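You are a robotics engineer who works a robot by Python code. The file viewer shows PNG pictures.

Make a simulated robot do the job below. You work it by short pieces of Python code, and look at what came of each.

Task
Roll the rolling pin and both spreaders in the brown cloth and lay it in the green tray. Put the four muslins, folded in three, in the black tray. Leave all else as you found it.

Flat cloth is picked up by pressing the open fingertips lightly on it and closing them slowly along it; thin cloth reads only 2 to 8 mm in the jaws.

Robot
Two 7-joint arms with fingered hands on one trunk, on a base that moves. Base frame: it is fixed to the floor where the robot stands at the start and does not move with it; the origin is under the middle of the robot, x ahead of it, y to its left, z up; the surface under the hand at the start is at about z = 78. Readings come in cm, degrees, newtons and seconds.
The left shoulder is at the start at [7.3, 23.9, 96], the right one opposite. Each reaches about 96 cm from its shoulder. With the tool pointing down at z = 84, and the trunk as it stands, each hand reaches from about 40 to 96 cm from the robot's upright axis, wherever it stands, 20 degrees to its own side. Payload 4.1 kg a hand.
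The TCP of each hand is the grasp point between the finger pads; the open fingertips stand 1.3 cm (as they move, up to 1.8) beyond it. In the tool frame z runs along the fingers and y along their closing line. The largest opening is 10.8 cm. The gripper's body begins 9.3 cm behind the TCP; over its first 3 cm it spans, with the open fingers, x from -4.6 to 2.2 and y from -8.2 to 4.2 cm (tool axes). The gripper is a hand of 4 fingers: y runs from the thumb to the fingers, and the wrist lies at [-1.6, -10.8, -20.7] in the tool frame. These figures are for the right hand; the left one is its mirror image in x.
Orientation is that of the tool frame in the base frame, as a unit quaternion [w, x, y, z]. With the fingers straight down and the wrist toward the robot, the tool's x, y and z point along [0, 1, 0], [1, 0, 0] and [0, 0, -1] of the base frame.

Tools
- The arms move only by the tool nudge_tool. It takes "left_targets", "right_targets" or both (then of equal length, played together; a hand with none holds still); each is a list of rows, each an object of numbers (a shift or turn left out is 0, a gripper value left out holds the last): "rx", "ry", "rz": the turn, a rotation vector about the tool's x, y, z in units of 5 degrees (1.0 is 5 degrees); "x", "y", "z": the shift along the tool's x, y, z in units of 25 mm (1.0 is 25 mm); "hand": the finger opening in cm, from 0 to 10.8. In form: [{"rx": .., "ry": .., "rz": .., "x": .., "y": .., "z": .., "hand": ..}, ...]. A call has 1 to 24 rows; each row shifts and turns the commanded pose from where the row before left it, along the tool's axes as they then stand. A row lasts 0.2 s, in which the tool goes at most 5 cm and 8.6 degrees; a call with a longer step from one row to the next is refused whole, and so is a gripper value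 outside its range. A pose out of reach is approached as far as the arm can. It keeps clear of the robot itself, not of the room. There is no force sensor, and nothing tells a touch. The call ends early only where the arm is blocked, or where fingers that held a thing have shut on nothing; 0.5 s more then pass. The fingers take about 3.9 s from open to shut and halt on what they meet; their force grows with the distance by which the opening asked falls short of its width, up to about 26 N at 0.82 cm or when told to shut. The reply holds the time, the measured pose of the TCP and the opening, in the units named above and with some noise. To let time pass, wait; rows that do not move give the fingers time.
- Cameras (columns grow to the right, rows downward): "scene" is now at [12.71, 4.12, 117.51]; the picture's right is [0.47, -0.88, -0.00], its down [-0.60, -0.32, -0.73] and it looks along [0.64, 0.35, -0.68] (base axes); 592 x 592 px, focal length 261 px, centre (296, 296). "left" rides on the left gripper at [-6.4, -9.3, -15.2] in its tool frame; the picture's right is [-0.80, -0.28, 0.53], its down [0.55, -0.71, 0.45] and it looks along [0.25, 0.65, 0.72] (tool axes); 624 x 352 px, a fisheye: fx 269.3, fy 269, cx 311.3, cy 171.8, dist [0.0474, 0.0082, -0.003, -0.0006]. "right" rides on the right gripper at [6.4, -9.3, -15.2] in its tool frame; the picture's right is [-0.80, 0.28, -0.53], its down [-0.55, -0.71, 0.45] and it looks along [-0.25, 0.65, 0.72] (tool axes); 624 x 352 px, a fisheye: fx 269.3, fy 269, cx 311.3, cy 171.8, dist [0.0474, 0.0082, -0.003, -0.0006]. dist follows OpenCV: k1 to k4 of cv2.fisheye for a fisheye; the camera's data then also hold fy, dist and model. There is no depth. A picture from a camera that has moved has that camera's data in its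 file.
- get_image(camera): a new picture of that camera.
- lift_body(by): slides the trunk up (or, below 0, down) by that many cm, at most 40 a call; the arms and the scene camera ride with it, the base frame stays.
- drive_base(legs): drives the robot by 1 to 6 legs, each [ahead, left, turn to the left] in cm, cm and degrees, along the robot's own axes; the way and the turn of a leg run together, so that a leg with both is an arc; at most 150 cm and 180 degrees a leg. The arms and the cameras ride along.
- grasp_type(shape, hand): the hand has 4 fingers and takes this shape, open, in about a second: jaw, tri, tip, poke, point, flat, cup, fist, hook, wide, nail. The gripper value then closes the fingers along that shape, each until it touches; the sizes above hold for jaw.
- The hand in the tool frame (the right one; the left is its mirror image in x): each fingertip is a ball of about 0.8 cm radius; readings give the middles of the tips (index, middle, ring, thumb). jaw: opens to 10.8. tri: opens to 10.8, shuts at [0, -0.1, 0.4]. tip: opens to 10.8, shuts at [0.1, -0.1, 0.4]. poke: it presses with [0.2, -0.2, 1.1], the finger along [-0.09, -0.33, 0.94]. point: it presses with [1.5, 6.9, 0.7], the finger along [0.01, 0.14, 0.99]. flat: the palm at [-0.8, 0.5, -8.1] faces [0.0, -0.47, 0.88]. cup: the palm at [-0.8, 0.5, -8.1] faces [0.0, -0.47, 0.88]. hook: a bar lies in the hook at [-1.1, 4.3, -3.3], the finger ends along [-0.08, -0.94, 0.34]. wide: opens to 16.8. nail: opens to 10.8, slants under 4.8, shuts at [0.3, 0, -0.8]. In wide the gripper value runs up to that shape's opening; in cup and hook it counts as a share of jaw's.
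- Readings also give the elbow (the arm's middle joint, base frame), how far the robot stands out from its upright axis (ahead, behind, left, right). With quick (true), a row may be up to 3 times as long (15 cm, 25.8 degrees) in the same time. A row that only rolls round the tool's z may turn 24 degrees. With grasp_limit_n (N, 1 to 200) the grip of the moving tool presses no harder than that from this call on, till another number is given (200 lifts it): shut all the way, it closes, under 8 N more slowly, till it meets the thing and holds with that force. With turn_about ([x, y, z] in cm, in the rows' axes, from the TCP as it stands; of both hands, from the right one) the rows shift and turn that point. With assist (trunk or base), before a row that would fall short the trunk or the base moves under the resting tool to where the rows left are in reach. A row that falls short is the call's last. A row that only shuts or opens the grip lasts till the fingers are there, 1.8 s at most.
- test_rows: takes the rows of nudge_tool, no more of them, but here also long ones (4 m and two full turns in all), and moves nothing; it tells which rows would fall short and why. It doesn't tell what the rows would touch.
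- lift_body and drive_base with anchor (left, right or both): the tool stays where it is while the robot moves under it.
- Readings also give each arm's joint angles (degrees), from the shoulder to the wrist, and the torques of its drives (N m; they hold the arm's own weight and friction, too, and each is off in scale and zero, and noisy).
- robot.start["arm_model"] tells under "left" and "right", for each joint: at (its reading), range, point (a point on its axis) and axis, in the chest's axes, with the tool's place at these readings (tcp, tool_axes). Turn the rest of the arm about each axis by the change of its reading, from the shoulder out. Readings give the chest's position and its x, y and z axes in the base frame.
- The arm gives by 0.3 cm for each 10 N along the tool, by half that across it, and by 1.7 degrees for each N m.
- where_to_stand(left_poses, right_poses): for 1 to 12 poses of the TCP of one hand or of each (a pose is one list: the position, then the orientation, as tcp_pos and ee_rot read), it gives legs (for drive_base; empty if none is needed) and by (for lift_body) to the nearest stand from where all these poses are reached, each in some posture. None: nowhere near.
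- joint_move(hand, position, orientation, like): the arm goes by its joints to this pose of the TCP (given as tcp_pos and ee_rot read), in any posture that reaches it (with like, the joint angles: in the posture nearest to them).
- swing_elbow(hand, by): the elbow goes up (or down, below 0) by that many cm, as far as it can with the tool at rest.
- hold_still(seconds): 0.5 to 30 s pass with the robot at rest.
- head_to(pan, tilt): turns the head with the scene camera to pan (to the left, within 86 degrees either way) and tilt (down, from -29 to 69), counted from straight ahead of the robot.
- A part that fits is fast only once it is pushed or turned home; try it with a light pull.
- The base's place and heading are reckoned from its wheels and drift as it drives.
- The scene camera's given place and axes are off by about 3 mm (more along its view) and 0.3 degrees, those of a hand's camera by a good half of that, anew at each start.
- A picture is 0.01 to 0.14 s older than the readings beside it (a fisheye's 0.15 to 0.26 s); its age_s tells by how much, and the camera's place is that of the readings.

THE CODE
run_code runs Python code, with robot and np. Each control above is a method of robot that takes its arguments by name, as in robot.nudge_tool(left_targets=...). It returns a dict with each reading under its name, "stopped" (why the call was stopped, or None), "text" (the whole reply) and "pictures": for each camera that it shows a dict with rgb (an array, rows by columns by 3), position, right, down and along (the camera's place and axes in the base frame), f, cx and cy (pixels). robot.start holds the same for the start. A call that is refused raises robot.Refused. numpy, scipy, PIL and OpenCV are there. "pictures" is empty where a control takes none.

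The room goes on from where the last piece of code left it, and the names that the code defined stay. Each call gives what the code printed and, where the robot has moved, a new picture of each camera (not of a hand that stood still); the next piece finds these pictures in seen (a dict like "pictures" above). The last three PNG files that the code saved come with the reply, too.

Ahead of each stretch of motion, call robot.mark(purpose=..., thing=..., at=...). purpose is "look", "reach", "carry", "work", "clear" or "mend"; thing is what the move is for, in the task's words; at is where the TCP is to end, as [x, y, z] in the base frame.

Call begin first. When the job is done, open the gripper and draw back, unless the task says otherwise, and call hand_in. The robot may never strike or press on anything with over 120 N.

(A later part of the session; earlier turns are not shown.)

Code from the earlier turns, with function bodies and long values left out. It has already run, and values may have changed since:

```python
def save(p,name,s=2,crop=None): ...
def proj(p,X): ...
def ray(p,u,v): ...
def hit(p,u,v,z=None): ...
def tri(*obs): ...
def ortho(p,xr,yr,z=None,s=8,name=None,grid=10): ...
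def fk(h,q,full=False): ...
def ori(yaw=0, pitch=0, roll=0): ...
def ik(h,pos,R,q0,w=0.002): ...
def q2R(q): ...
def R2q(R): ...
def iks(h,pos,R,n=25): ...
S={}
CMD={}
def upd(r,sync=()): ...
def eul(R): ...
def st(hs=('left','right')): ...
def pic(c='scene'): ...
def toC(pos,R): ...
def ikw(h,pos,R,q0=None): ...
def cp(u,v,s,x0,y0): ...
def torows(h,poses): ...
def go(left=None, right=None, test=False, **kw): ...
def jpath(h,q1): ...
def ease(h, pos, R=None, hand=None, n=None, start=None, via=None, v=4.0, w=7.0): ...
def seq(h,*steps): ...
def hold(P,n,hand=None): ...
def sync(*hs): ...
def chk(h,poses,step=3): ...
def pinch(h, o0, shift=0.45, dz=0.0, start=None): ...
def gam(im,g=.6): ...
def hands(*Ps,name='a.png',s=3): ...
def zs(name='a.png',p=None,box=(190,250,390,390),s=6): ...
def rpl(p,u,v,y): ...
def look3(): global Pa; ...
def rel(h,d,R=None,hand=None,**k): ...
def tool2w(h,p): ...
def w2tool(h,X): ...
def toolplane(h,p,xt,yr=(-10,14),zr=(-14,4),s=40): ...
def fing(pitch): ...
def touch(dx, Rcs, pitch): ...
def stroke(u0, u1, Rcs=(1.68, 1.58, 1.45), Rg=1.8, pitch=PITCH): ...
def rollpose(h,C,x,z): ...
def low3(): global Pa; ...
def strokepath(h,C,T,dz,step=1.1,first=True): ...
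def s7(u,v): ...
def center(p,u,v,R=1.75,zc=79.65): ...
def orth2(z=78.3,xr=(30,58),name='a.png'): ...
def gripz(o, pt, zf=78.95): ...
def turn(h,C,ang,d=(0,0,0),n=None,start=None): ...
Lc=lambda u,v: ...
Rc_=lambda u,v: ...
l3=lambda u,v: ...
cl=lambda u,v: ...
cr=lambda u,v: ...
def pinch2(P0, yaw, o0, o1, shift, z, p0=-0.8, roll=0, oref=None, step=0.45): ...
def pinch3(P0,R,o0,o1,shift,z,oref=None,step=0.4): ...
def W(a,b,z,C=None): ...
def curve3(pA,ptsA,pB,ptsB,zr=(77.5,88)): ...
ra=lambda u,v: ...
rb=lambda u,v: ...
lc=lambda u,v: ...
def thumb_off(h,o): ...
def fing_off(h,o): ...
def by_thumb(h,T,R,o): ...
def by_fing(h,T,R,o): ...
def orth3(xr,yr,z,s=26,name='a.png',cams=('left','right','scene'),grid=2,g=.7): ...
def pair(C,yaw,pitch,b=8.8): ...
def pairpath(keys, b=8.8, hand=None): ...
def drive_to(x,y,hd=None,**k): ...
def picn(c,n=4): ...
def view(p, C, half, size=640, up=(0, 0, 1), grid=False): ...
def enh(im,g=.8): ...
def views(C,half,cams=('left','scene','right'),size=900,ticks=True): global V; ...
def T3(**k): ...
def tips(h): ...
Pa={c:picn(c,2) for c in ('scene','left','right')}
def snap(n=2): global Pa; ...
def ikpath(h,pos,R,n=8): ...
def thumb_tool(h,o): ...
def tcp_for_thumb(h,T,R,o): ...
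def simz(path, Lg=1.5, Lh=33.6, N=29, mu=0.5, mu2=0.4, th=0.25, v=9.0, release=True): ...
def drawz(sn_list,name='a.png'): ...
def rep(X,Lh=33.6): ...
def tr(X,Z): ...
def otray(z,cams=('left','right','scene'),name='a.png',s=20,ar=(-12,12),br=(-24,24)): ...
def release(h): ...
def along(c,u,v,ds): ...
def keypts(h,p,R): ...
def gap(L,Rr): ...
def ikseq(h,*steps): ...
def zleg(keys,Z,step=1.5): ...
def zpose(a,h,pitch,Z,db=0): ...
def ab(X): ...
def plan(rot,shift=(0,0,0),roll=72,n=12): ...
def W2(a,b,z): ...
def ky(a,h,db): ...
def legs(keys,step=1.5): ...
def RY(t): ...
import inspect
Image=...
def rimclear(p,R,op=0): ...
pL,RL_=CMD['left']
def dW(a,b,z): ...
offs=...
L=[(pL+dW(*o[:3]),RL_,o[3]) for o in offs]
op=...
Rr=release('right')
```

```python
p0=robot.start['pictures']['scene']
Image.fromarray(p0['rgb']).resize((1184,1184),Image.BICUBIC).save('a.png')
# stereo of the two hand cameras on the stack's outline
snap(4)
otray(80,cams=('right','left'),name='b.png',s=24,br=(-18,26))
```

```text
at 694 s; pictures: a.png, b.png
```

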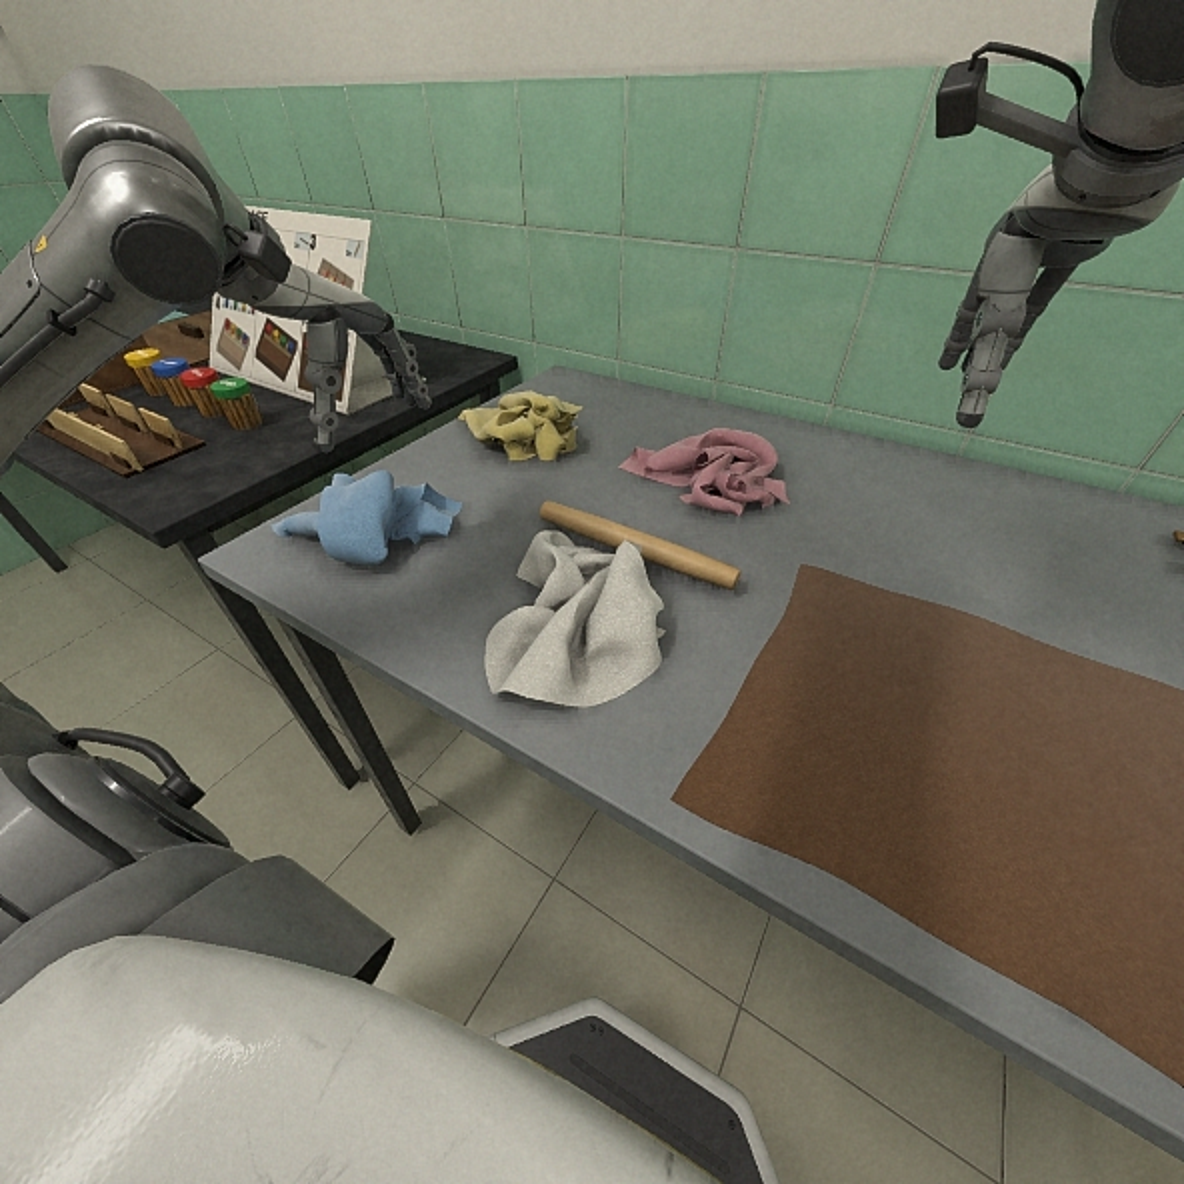

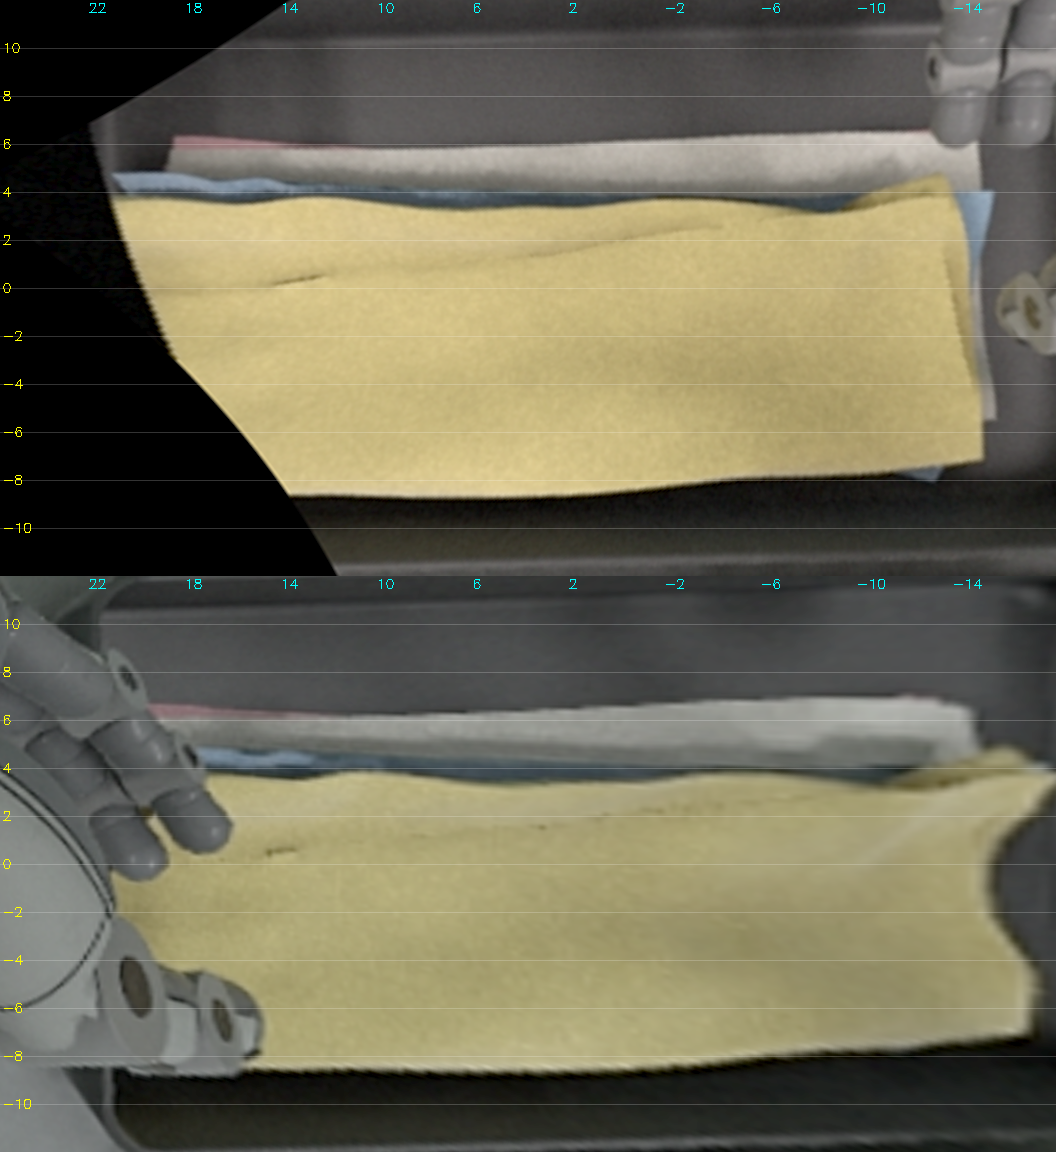

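```python
L=ease('left',W2(-3.0,17.5,91.5),R=ori(-3,-3,-2),n=12) if 'R' in inspect.signature(ease).parameters else None
Rr=ease('right',W2(1.0,-13,99),n=12)
r=go(L,Rr,test=True); chk('left',L,4); chk('right',Rr,6)
```

```text
every row is in reach
left fingertips at the last pose, as now bent (base frame): [[61.2, -41.5, 91.0], [61.3, -39.7, 91.0], [61.5, -38.0, 91.2], [56.6, -40.2, 91.2]]
right fingertips at the last pose, as now bent (base frame): [[63.8, -70.5, 97.1], [63.7, -72.4, 97.3], [63.9, -74.1, 97.8], [58.6, -71.0, 100.1]]
left [ 62. -36.  92.] [77.0, 56.0, -88.0, 94.0, 102.0, -42.0, 68.0] 0.0 [ 38.  -1. 123.]
left [ 60. -38.  92.] [77.0, 54.0, -90.0, 108.0, 63.0, -52.0, 92.0] 0.0 [ 38.  -2. 123.]
left [ 59. -40.  92.] [79.0, 47.0, -95.0, 114.0, 42.0, -67.0, 101.0] 0.0 [ 40.  -6. 122.]
right [ 62. -71.  94.] [66.0, 43.0, -59.0, 86.0, 66.0, -92.0, 50.0] 0.0 [ 34. -88. 115.]
right [ 61. -71.  99.] [68.0, 46.0, -57.0, 90.0, 69.0, -96.0, 51.0] 0.0 [ 33. -89. 118.]
at 694 s; pictures: scene
```

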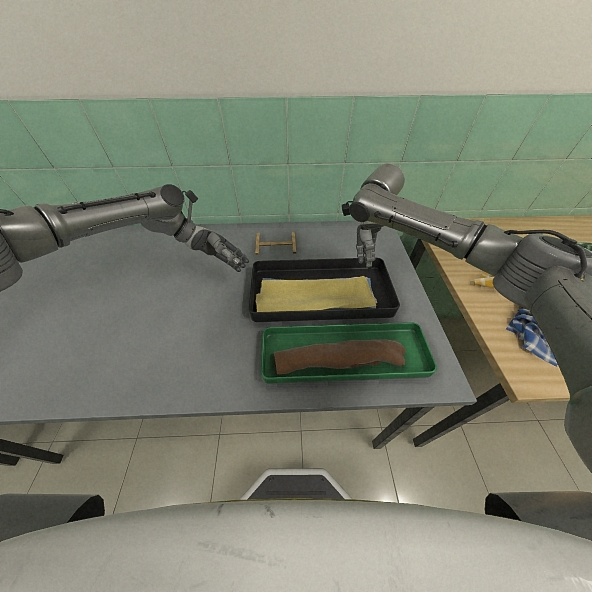

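```python
L=ease('left',W2(-3.0,17.0,90.5),R=ori(-3,-3,-5),n=12)
robot.mark(purpose='mend',thing='yellow muslin',at=[float(v) for v in L[-1][0]])
r=go(L,Rr); st()
snap(4); views(W2(-2,16,80.5),9)
print({c:np.round(ab(np.array(Pa[c]['position'])),1) for c in Pa})
```

```text
t 697.0 base [-5.93, -43.87, -3.8] chest [-5.25, -44.16, 122.29]
left [58.96, -41.08, 90.53] [-3.  -2.9 -5.2] open 2.89 err [-0.03 -0.11  0.03] q [88.0, 47.0, -109.0, 114.0, 39.0, -56.0, 112.0] elb [40.6, -7.6, 127.2]
right [61.42, -71.17, 98.94] [ -3.1 -28.   -5.9] open 4.08 err [ 0.   -0.04 -0.06] q [68.0, 47.0, -57.0, 91.0, 70.0, -96.0, 52.0] elb [32.9, -89.5, 117.7]
{'scene': array([-54.2,  10.2, 142.9]), 'left': array([-11.6,  12. , 106.8]), 'right': array([-1.000e-01, -4.800e+00,  1.159e+02])}
at 697 s; pictures: scene, right, left, a.png, b.png, c.png
```

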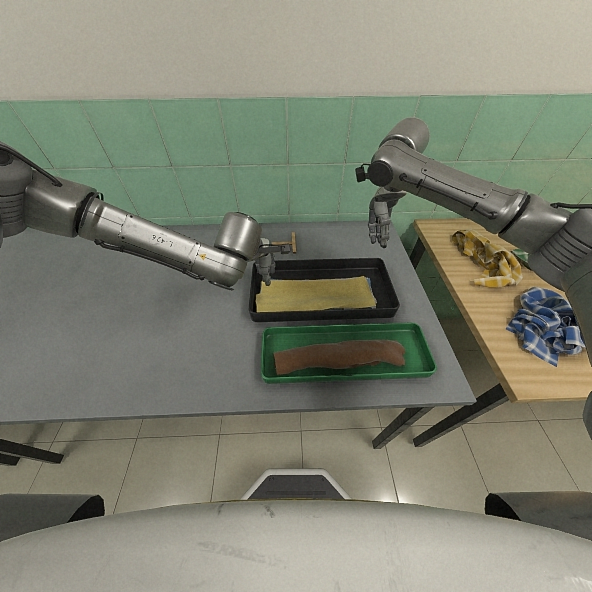

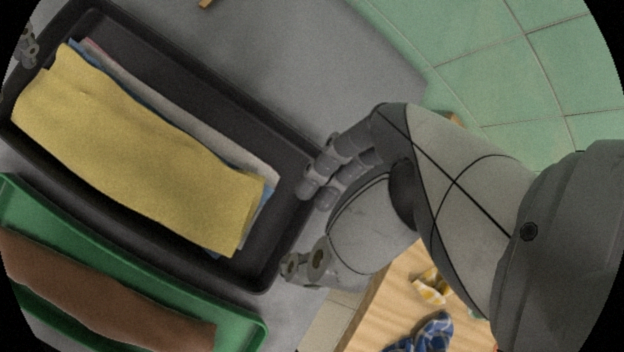

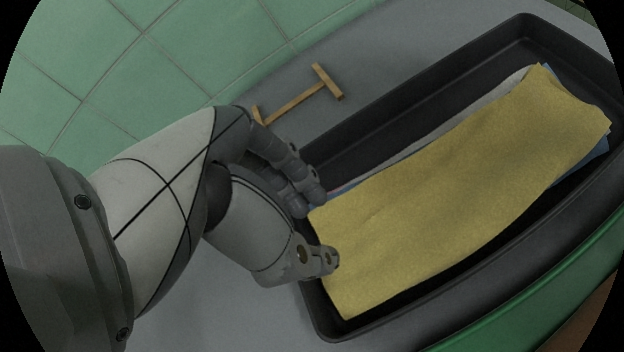

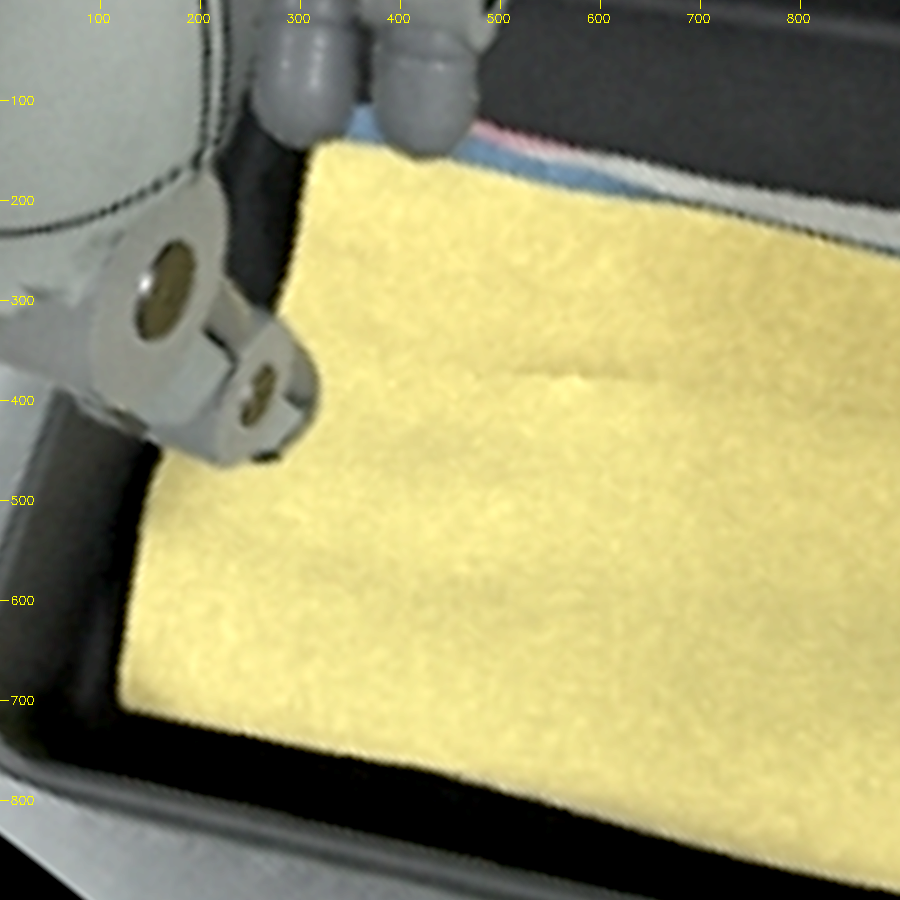

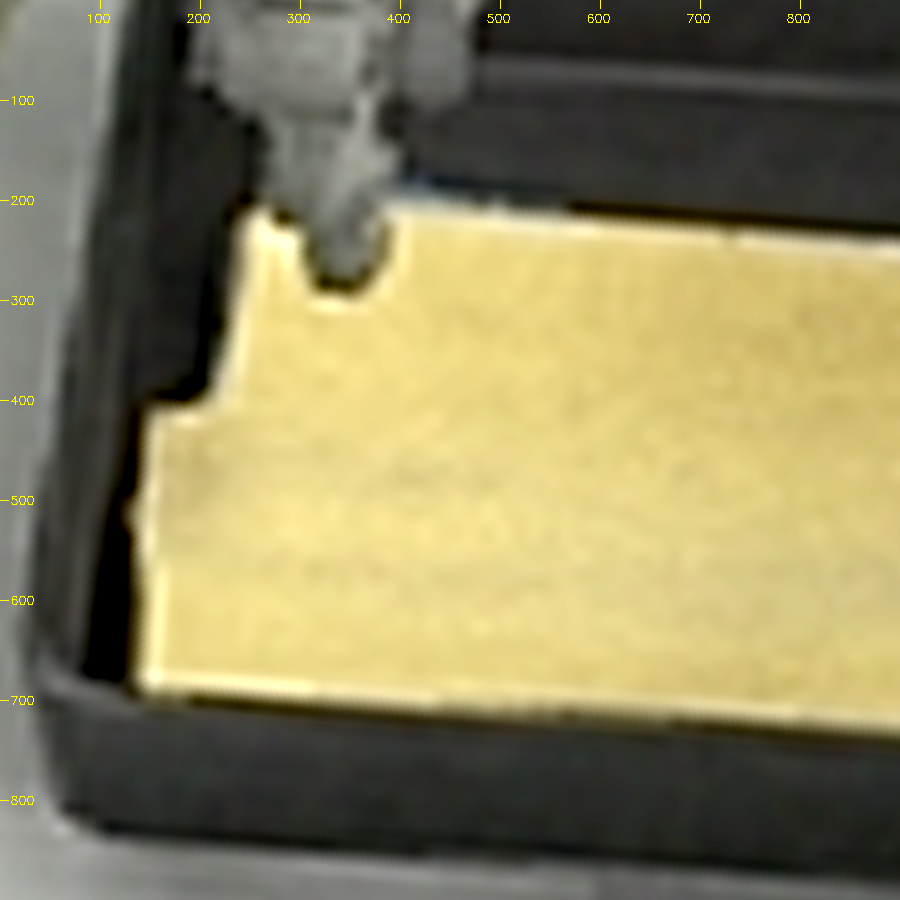

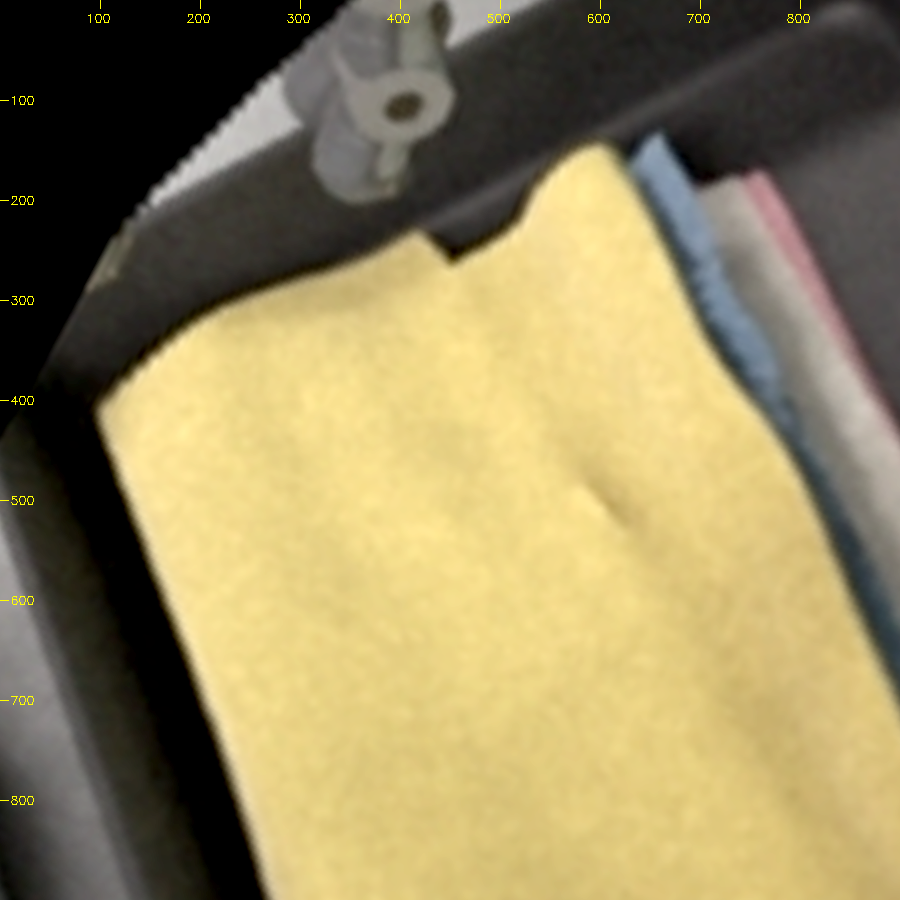

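```python
for nm,k in dict(corner=dict(s=(145,408),r=(415,232)),notch=dict(s=(222,402),r=(452,263)),near=dict(l=(122,706),r=(98,410)),near_s=dict(l=(122,706),s=(142,688),r=(98,410)),far=dict(l=(314,143),s=(246,212),r=(606,146)),dash=dict(l=(565,374),r=(605,505))).items():
    X,e=T3(**k); print(nm,ab(X),e)
print(ab(curve3(V['right'],[(380,252),(330,270),(280,286),(230,302),(190,322),(150,355),(120,383)],V['scene'],[(145,408),(140,450),(135,510),(137,580),(140,640),(142,688)])[:,:3]))
print(ab(curve3(V['right'],[(330,270),(280,286),(230,302),(190,322),(150,355),(120,383)],V['left'],[(180,400),(163,450),(146,500),(134,570),(125,640),(120,700)])[:,:3]))
print(ab(curve3(V['right'],[(460,260),(490,245),(520,220),(545,178),(570,152),(595,143)],V['scene'],[(222,402),(228,340),(238,270),(246,212)])[:,:3]))
for z in (78.4,83): print(z,ab(hit(V['right'],500,193,z)),ab(hit(V['right'],160,205,z)), ab(hit(V['right'],520,20,z)))
```

```text
corner [-0.6 22.3 79.3] [0.22, 0.22]
notch [-0.3 20.8 79.4] [0.06, 0.06]
near [-8.4 20.8 80.5] [0.0, 0.0]
near_s [-8.4 21.  80.3] [0.19, 0.3, 0.14]
far [ 3.8 20.6 81. ] [0.25, 0.19, 0.14]
dash [ 0.4 14.1 79.4] [0.21, 0.21]
[[-1.6 22.5 78.6]
 [-2.8 22.3 79.1]
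 [-3.9 22.1 79.6]
 [-5.  21.9 80.2]
 [-5.9 21.7 80.5]
 [-7.  21.5 80.4]
 [-7.9 21.4 80.2]]
[[-2.8 22.  79.5]
 [-3.9 21.8 80.1]
 [-4.9 21.5 80.8]
 [-5.8 21.2 81.2]
 [-6.9 21.  81. ]
 [-7.7 20.9 80.8]]
[[-0.1 20.9 79.2]
 [ 0.6 21.  79.2]
 [ 1.4 21.  79.4]
 [ 2.2 20.8 80.6]
 [ 2.9 20.8 81.1]
 [ 3.5 20.8 81. ]]
78.4 [ 1.3 22.6 78.4] [-5.9 26.8 78.4] [ 3.6 26.8 78.4]
83 [ 1.2 19.3 83. ] [-5.2 22.9 83. ] [ 3.2 22.9 83. ]
at 697 s; pictures: none, as the robot has not moved
```

```python
Rs=ori(-3,-18,-6)
def fs(a,z,b=17.0): return W2(a,b,z+0.8)-Rs@np.array([0.05,0.8,0.4])
P0=dict(Pa)
L=ease('left',fs(-4.6,81.6),R=Rs,hand=0.0,n=7)
L+=[(fs(a,z),Rs,None) for a,z in ((-4.6,80.9),(-4.6,80.2),(-4.5,79.75),(-4.1,79.6),(-3.7,79.48),(-3.3,79.4))]
print([rimclear(p,R)[0] for p,R,_ in L[-3:]])
robot.mark(purpose='mend',thing='yellow muslin',at=[float(v) for v in L[-1][0]])
r=go(L); st(['left']); print(ab(tips('left')))
snap(4); views(W2(-2,16,80.5),9)
```

```text
[np.float64(84.8), np.float64(84.7), np.float64(84.6)]
t 700.0 base [-5.93, -43.87, -3.8] chest [-5.24, -44.19, 122.41]
left [58.03, -41.05, 80.83] [ -3.  -18.1  -5.9] open 0.0 err [-0.03 -0.15  0.  ] q [84.0, 40.0, -112.0, 101.0, 56.0, -45.0, 99.0] elb [41.8, -10.9, 122.9]
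[[-3.3 15.9 80.1]
 [-3.9 17.8 80.4]
 [-4.  19.5 80.5]
 [-4.2 16.7 80.6]]
at 702 s; pictures: scene, left, a.png, b.png, c.png
```

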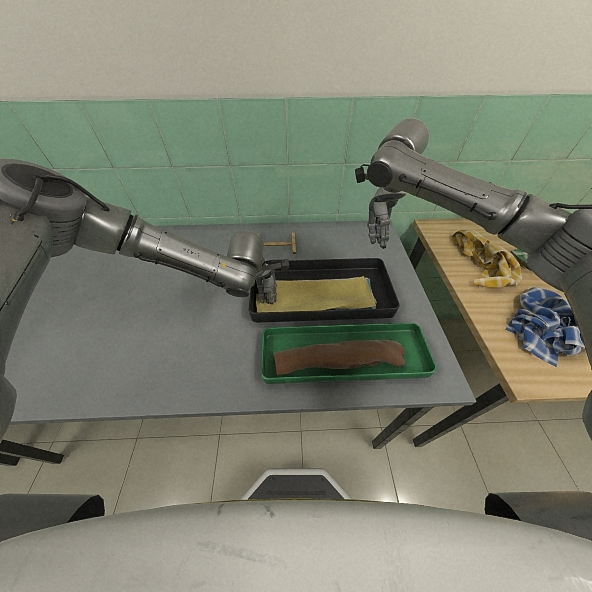

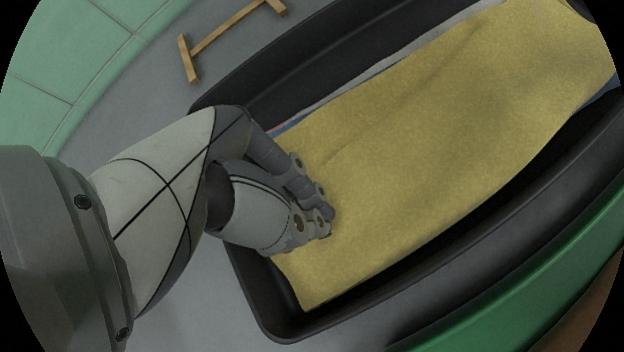

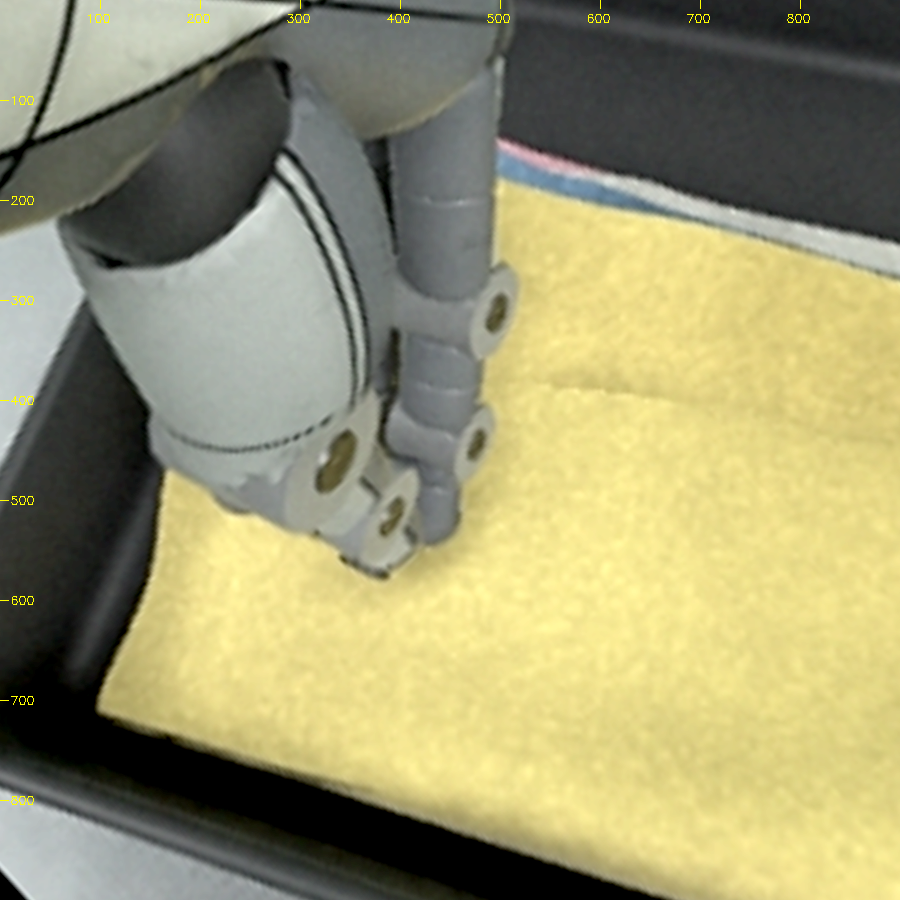

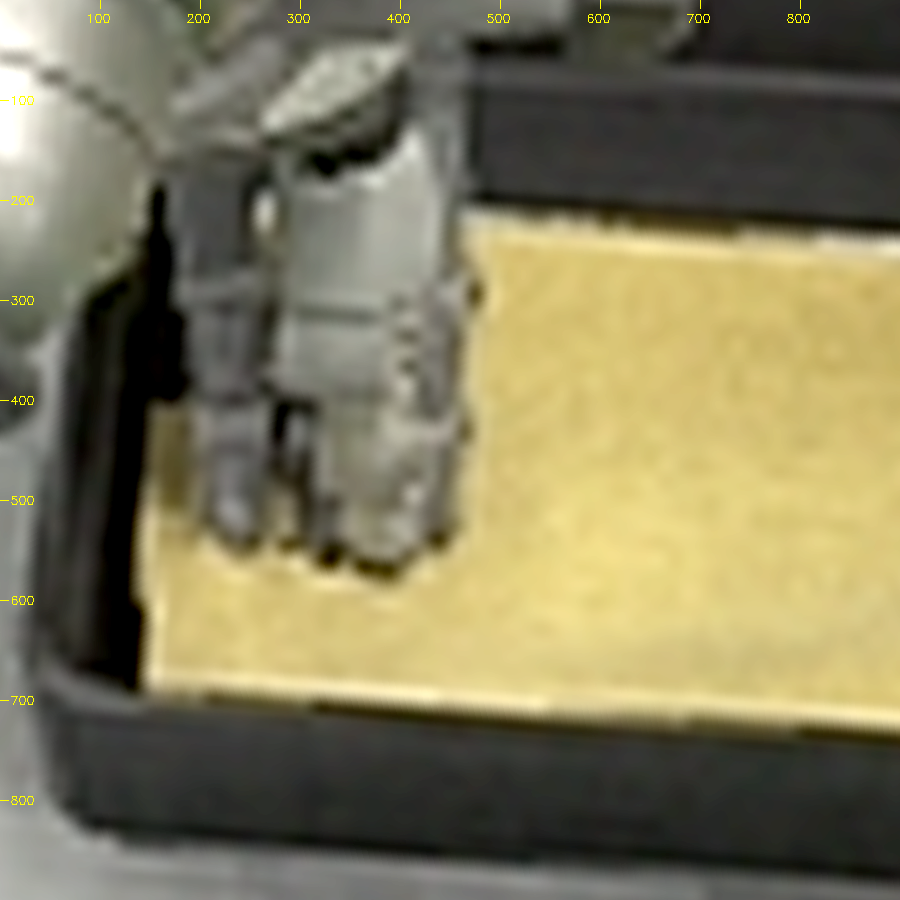

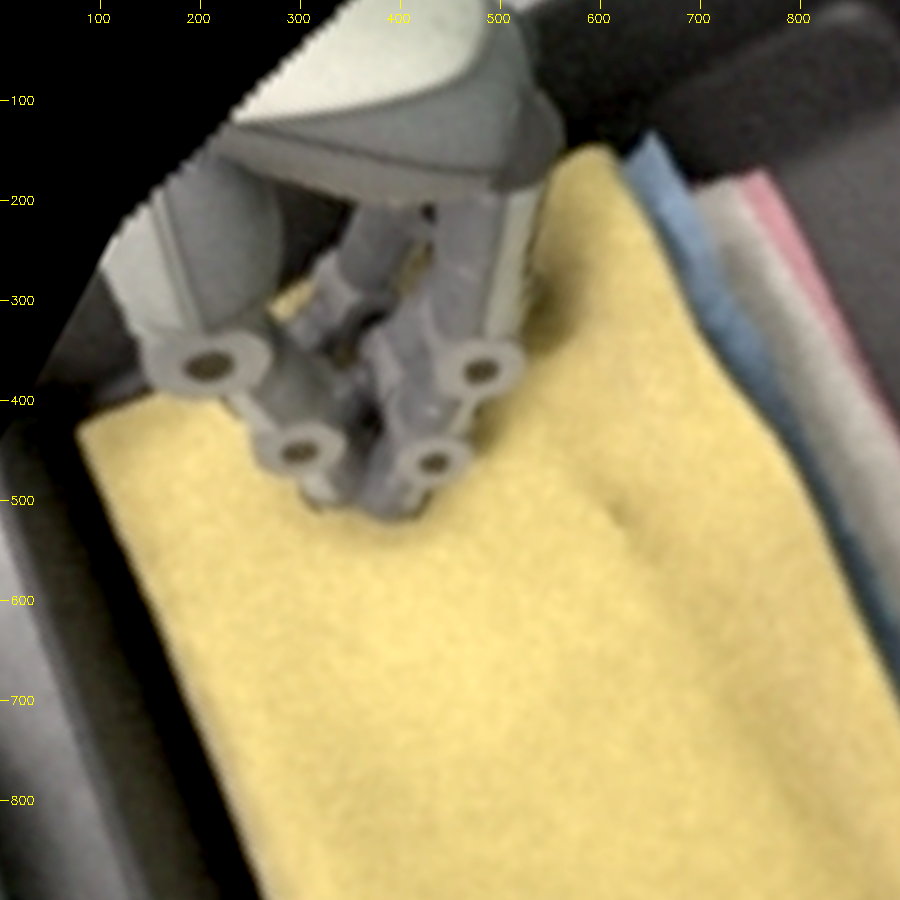

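```python
tl=np.array(S['left_fingertips']); print(tl)
Rs=ori(-3,-14,-11)
print((tl@Rs.T).round(2))
m=(tl[:3]@Rs.T).mean(0)
def fs(a,z,b=17.75): return W2(a,b,z+0.8)-m
L=[(fs(a,z),Rs,None) for a,z in ((-3.7,79.3),(-3.5,79.12),(-3.1,79.08),(-2.7,79.08),(-2.3,79.08))]
print([rimclear(p,R)[0] for p,R,_ in L[-3:]])
t0=np.array(S['left_joint torques']) if 'left_joint torques' in S else None
r=go(L); st(['left']); print(ab(tips('left')),np.array(S['left_fingertips']))
snap(4); views(W2(-2,16,80.5),9)
```

```text
[[-0.9   0.88  0.57]
 [ 0.94  0.21  0.3 ]
 [ 2.61 -0.01  0.07]
 [-0.14 -0.15  0.27]]
[[ 0.66 -1.07 -0.58]
 [ 0.18  0.85 -0.51]
 [ 0.11  2.55 -0.56]
 [-0.22 -0.17 -0.19]]
[np.float64(83.1), np.float64(83.1), np.float64(83.1)]
t 705.0 base [-5.93, -43.87, -3.8] chest [-5.29, -44.19, 121.95]
left [59.41, -41.17, 80.48] [ -3.  -14.2 -10.7] open 0.0 err [-0.01 -0.14  0.05] q [81.0, 42.0, -110.0, 100.0, 48.0, -41.0, 103.0] elb [41.1, -9.0, 121.1]
[[-2.  15.6 80. ]
 [-2.6 17.8 80.1]
 [-2.7 19.5 80.1]
 [-2.6 16.4 80.3]] [[-1.11  0.72  0.52]
 [ 1.    0.08  0.22]
 [ 2.69 -0.14 -0.1 ]
 [-0.36  0.05  0.24]]
at 707 s; pictures: scene, left, a.png, b.png, c.png
```

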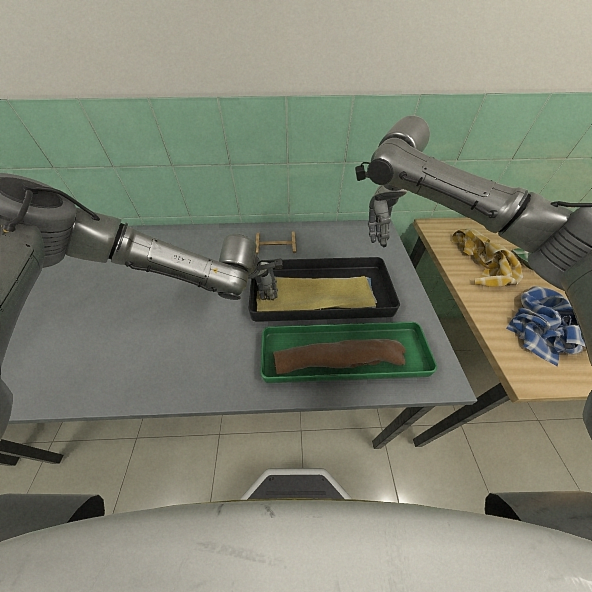

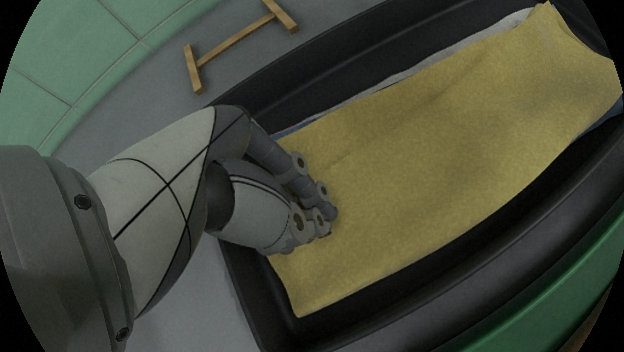

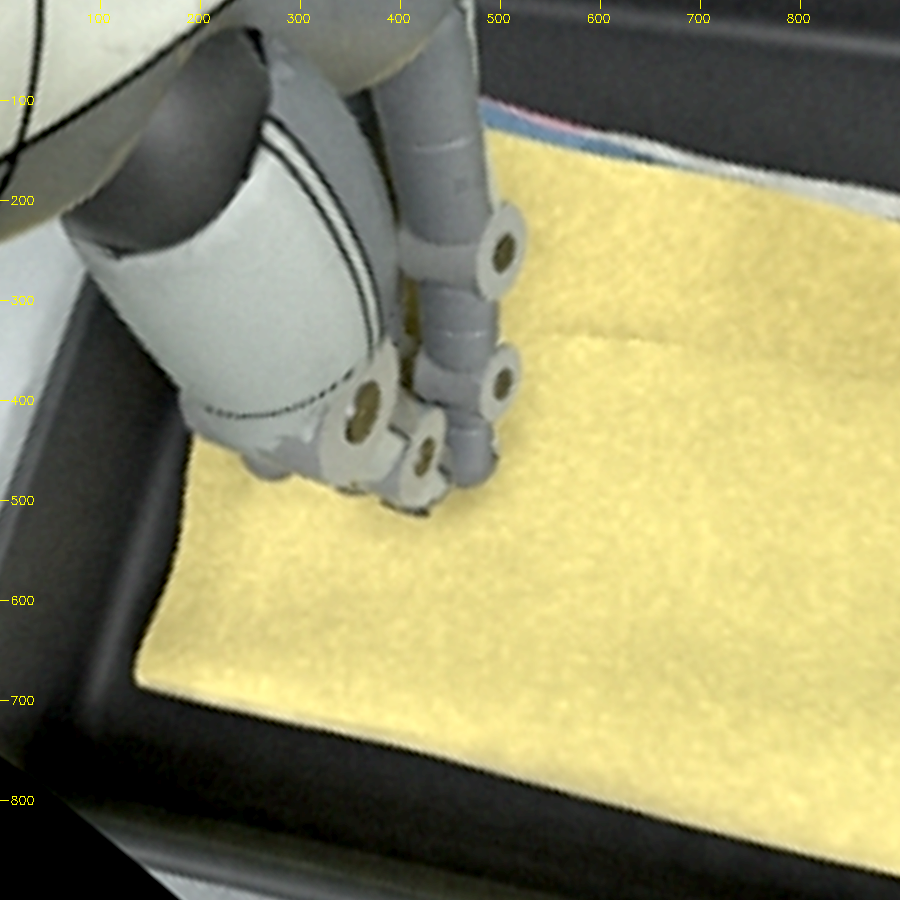

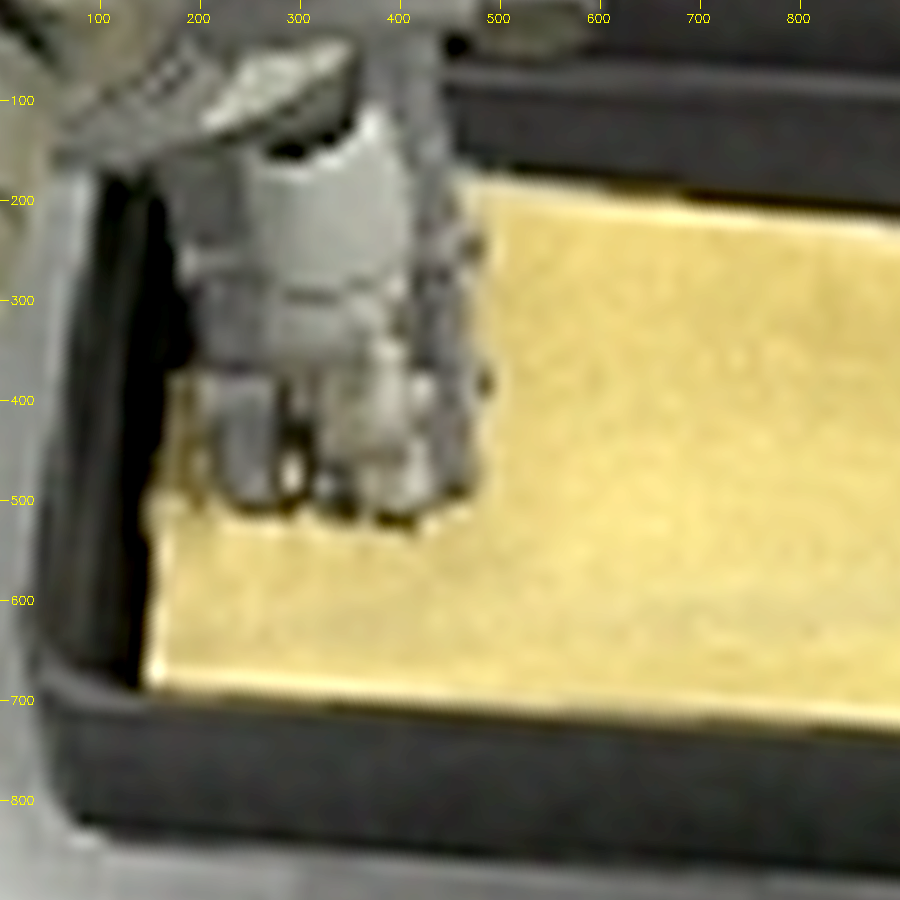

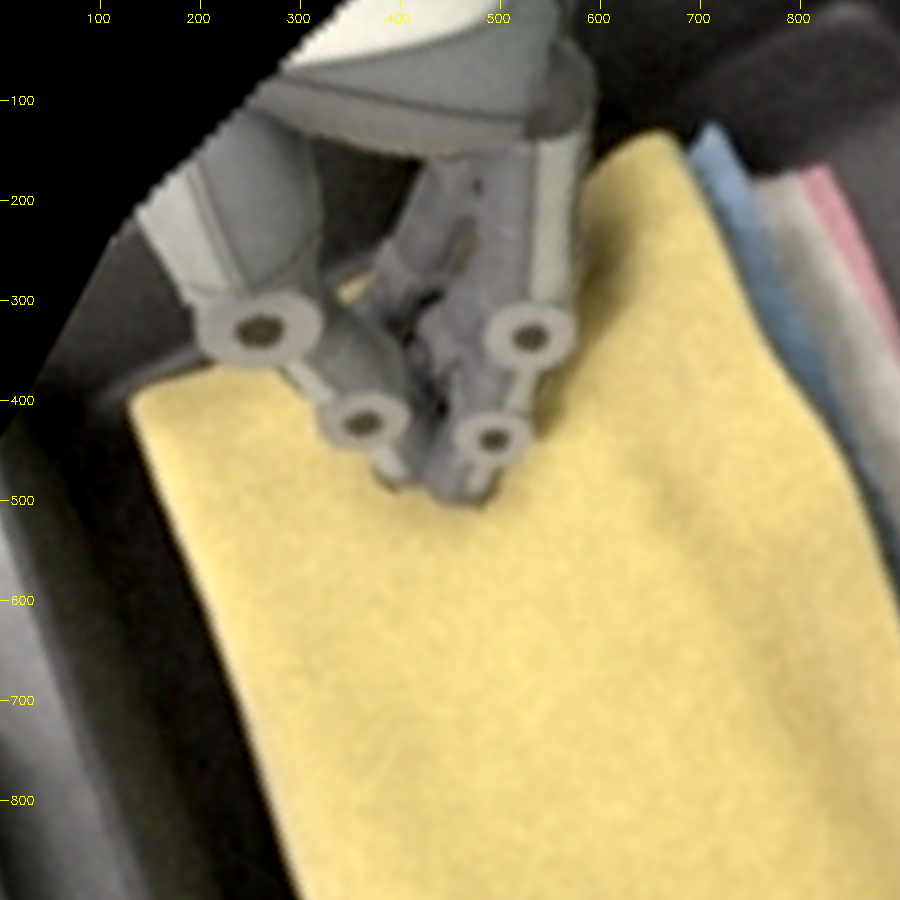

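```python
Rt=ori(-3,28,12); th=np.array([0.7,-6.1,0.2])
def ts(a,b,z,R=Rt): return W2(a,b,z)-R@th
p0,Ra=CMD['left']
L=ease('left',p0+[0,0,2.0],n=2)
L+=ease('left',ts(-1.0,21.0,85.5),R=Rt,hand=10.8,start=L[-1][:2],n=14,via=[p0+[0,0,7.5]])
r=go(L,test=True); chk('left',L,4); chk('left',[(ts(-0.7,21.6,79.3),Rt,None),(ts(2,21.6,79.3),Rt,None)],1)
print([ (j['range']) for j in robot.start['arm_model']['left']['joints']] if 'joints' in robot.start['arm_model']['left'] else robot.start['arm_model']['left'])
for p,R,_ in L: print(ab(p),ab(p+R@th)[2],ab(p+R@np.array([2.8,6.2,0]))[1:])
```

```text
every row is in reach
left fingertips at the last pose, as now bent (base frame): [[67.2, -39.8, 88.0], [66.5, -37.7, 88.4], [66.4, -36.1, 89.0], [66.5, -39.0, 88.1]]
left [ 60. -41.  84.] [82.0, 44.0, -109.0, 105.0, 42.0, -46.0, 107.0] 0.0 [ 41.  -8. 123.]
left [ 61. -41.  86.] [83.0, 44.0, -110.0, 109.0, 28.0, -58.0, 113.0] 0.0 [ 41.  -9. 123.]
left [ 64. -40.  88.] [82.0, 42.0, -112.0, 107.0, 15.0, -68.0, 116.0] 0.0 [ 42. -10. 122.]
left [ 66. -39.  88.] [81.0, 39.0, -116.0, 103.0, 5.0, -75.0, 118.0] 0.0 [ 42. -11. 120.]
left [ 67. -38.  82.] [75.0, 35.0, -117.0, 95.0, 0.0, -73.0, 121.0] 0.0 [ 41. -12. 116.]
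left [ 69. -38.  82.] [75.0, 34.0, -117.0, 89.0, 2.0, -68.0, 120.0] 0.0 [ 42. -13. 116.]
{'at': [7.58, 85.59, 28.84, 128.73, 85.35, -92.27, 38.39], 'range': [[-66.0, 170.0], [-23.0, 147.0], [-147.0, 147.0], [2.0, 144.0], [-164.0, 164.0], [-115.0, 115.0], [-172.0, 172.0]], 'point': [[6.67, 16.41, 0.08], [6.96, 23.76, 0.11], [7.52, 35.2, -0.71], [11.37, 61.91, -0.78], [19.41, 57.81, 5.55], [36.08, 48.98, 19.36], [39.41, 48.98, 14.99]], 'axis': [[0.001, -0.9548, -0.2971], [0.9908, -0.0392, 0.1294], [-0.0488, -0.9962, 0.0719], [0.5884, -0.0869, -0.8039], [-0.599, 0.6209, -0.5056], [-0.4936, -0.7835, -0.3774], [-0.6063, -0.0011, 0.7953]], 'slides': [False, False, False, False, False, False, False], 'tcp': [47.01, 47.39, -1.28], 'tool_axes': [[-0.0004, 1.0, 0.0011], [1.0, 0.0004, 0.0056], [0.0056, 0.0011, -1.0]]}
[-2.6 17.  81.4] 82.6 [19.4 79.4]
[-2.6 17.  82.4] 83.6 [19.4 80.4]
[-2.6 17.  82.8] 83.8 [19.5 81. ]
[-2.5 17.  83.7] 84.3 [19.5 82.3]
[-2.3 17.1 84.5] 84.8 [19.6 83.5]
[-2.  17.2 85.2] 85.2 [19.8 84.7]
[-1.6 17.4 85.9] 85.6 [19.9 85.8]
[-1.1 17.6 86.5] 85.9 [20.1 86.8]
[-0.4 17.8 87. ] 86.0 [20.4 87.8]
[ 0.2 18.1 87.4] 86.1 [20.6 88.6]
[ 0.9 18.3 87.7] 86.1 [20.8 89.3]
[ 1.7 18.6 87.9] 86.1 [21.1 90. ]
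[ 2.4 18.9 88.1] 86.0 [21.3 90.6]
[ 3.2 19.2 88.2] 85.8 [21.5 91.1]
[ 3.9 19.5 88.3] 85.6 [21.7 91.5]
[ 4.3 19.7 88.3] 85.5 [21.8 91.8]
at 709 s; pictures: scene
```

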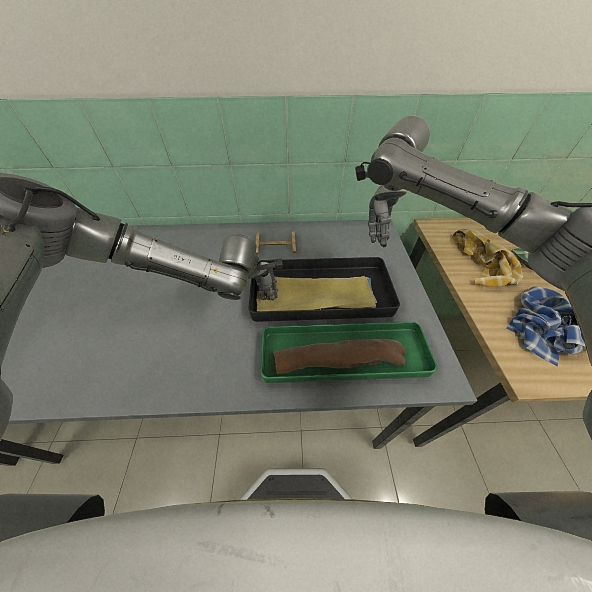

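```python
robot.mark(purpose='mend',thing='yellow muslin',at=[float(v) for v in L[-1][0]])
r=go(L); st(['left']); print(ab(tips('left')),np.array(S['left_fingertips']))
snap(4); views(W2(-1,18,80.5),8)
```

```text
t 712.4 base [-5.93, -43.87, -3.8] chest [-5.24, -44.19, 122.06]
left [66.38, -38.83, 88.38] [-3.  27.7 12.2] open 10.43 err [-0.04 -0.16  0.05] q [82.0, 38.0, -116.0, 103.0, 6.0, -76.0, 118.0] elb [41.8, -11.2, 120.8]
[[ 9.9 18.1 90.6]
 [ 9.9 19.9 91. ]
 [ 9.7 21.6 91.8]
 [-1.  20.9 85.6]] [[-0.9   6.09  0.44]
 [ 0.91  6.13  0.41]
 [ 2.76  6.15 -0.07]
 [ 0.73 -6.04  0.22]]
at 712 s; pictures: scene, left, a.png, b.png, c.png
```

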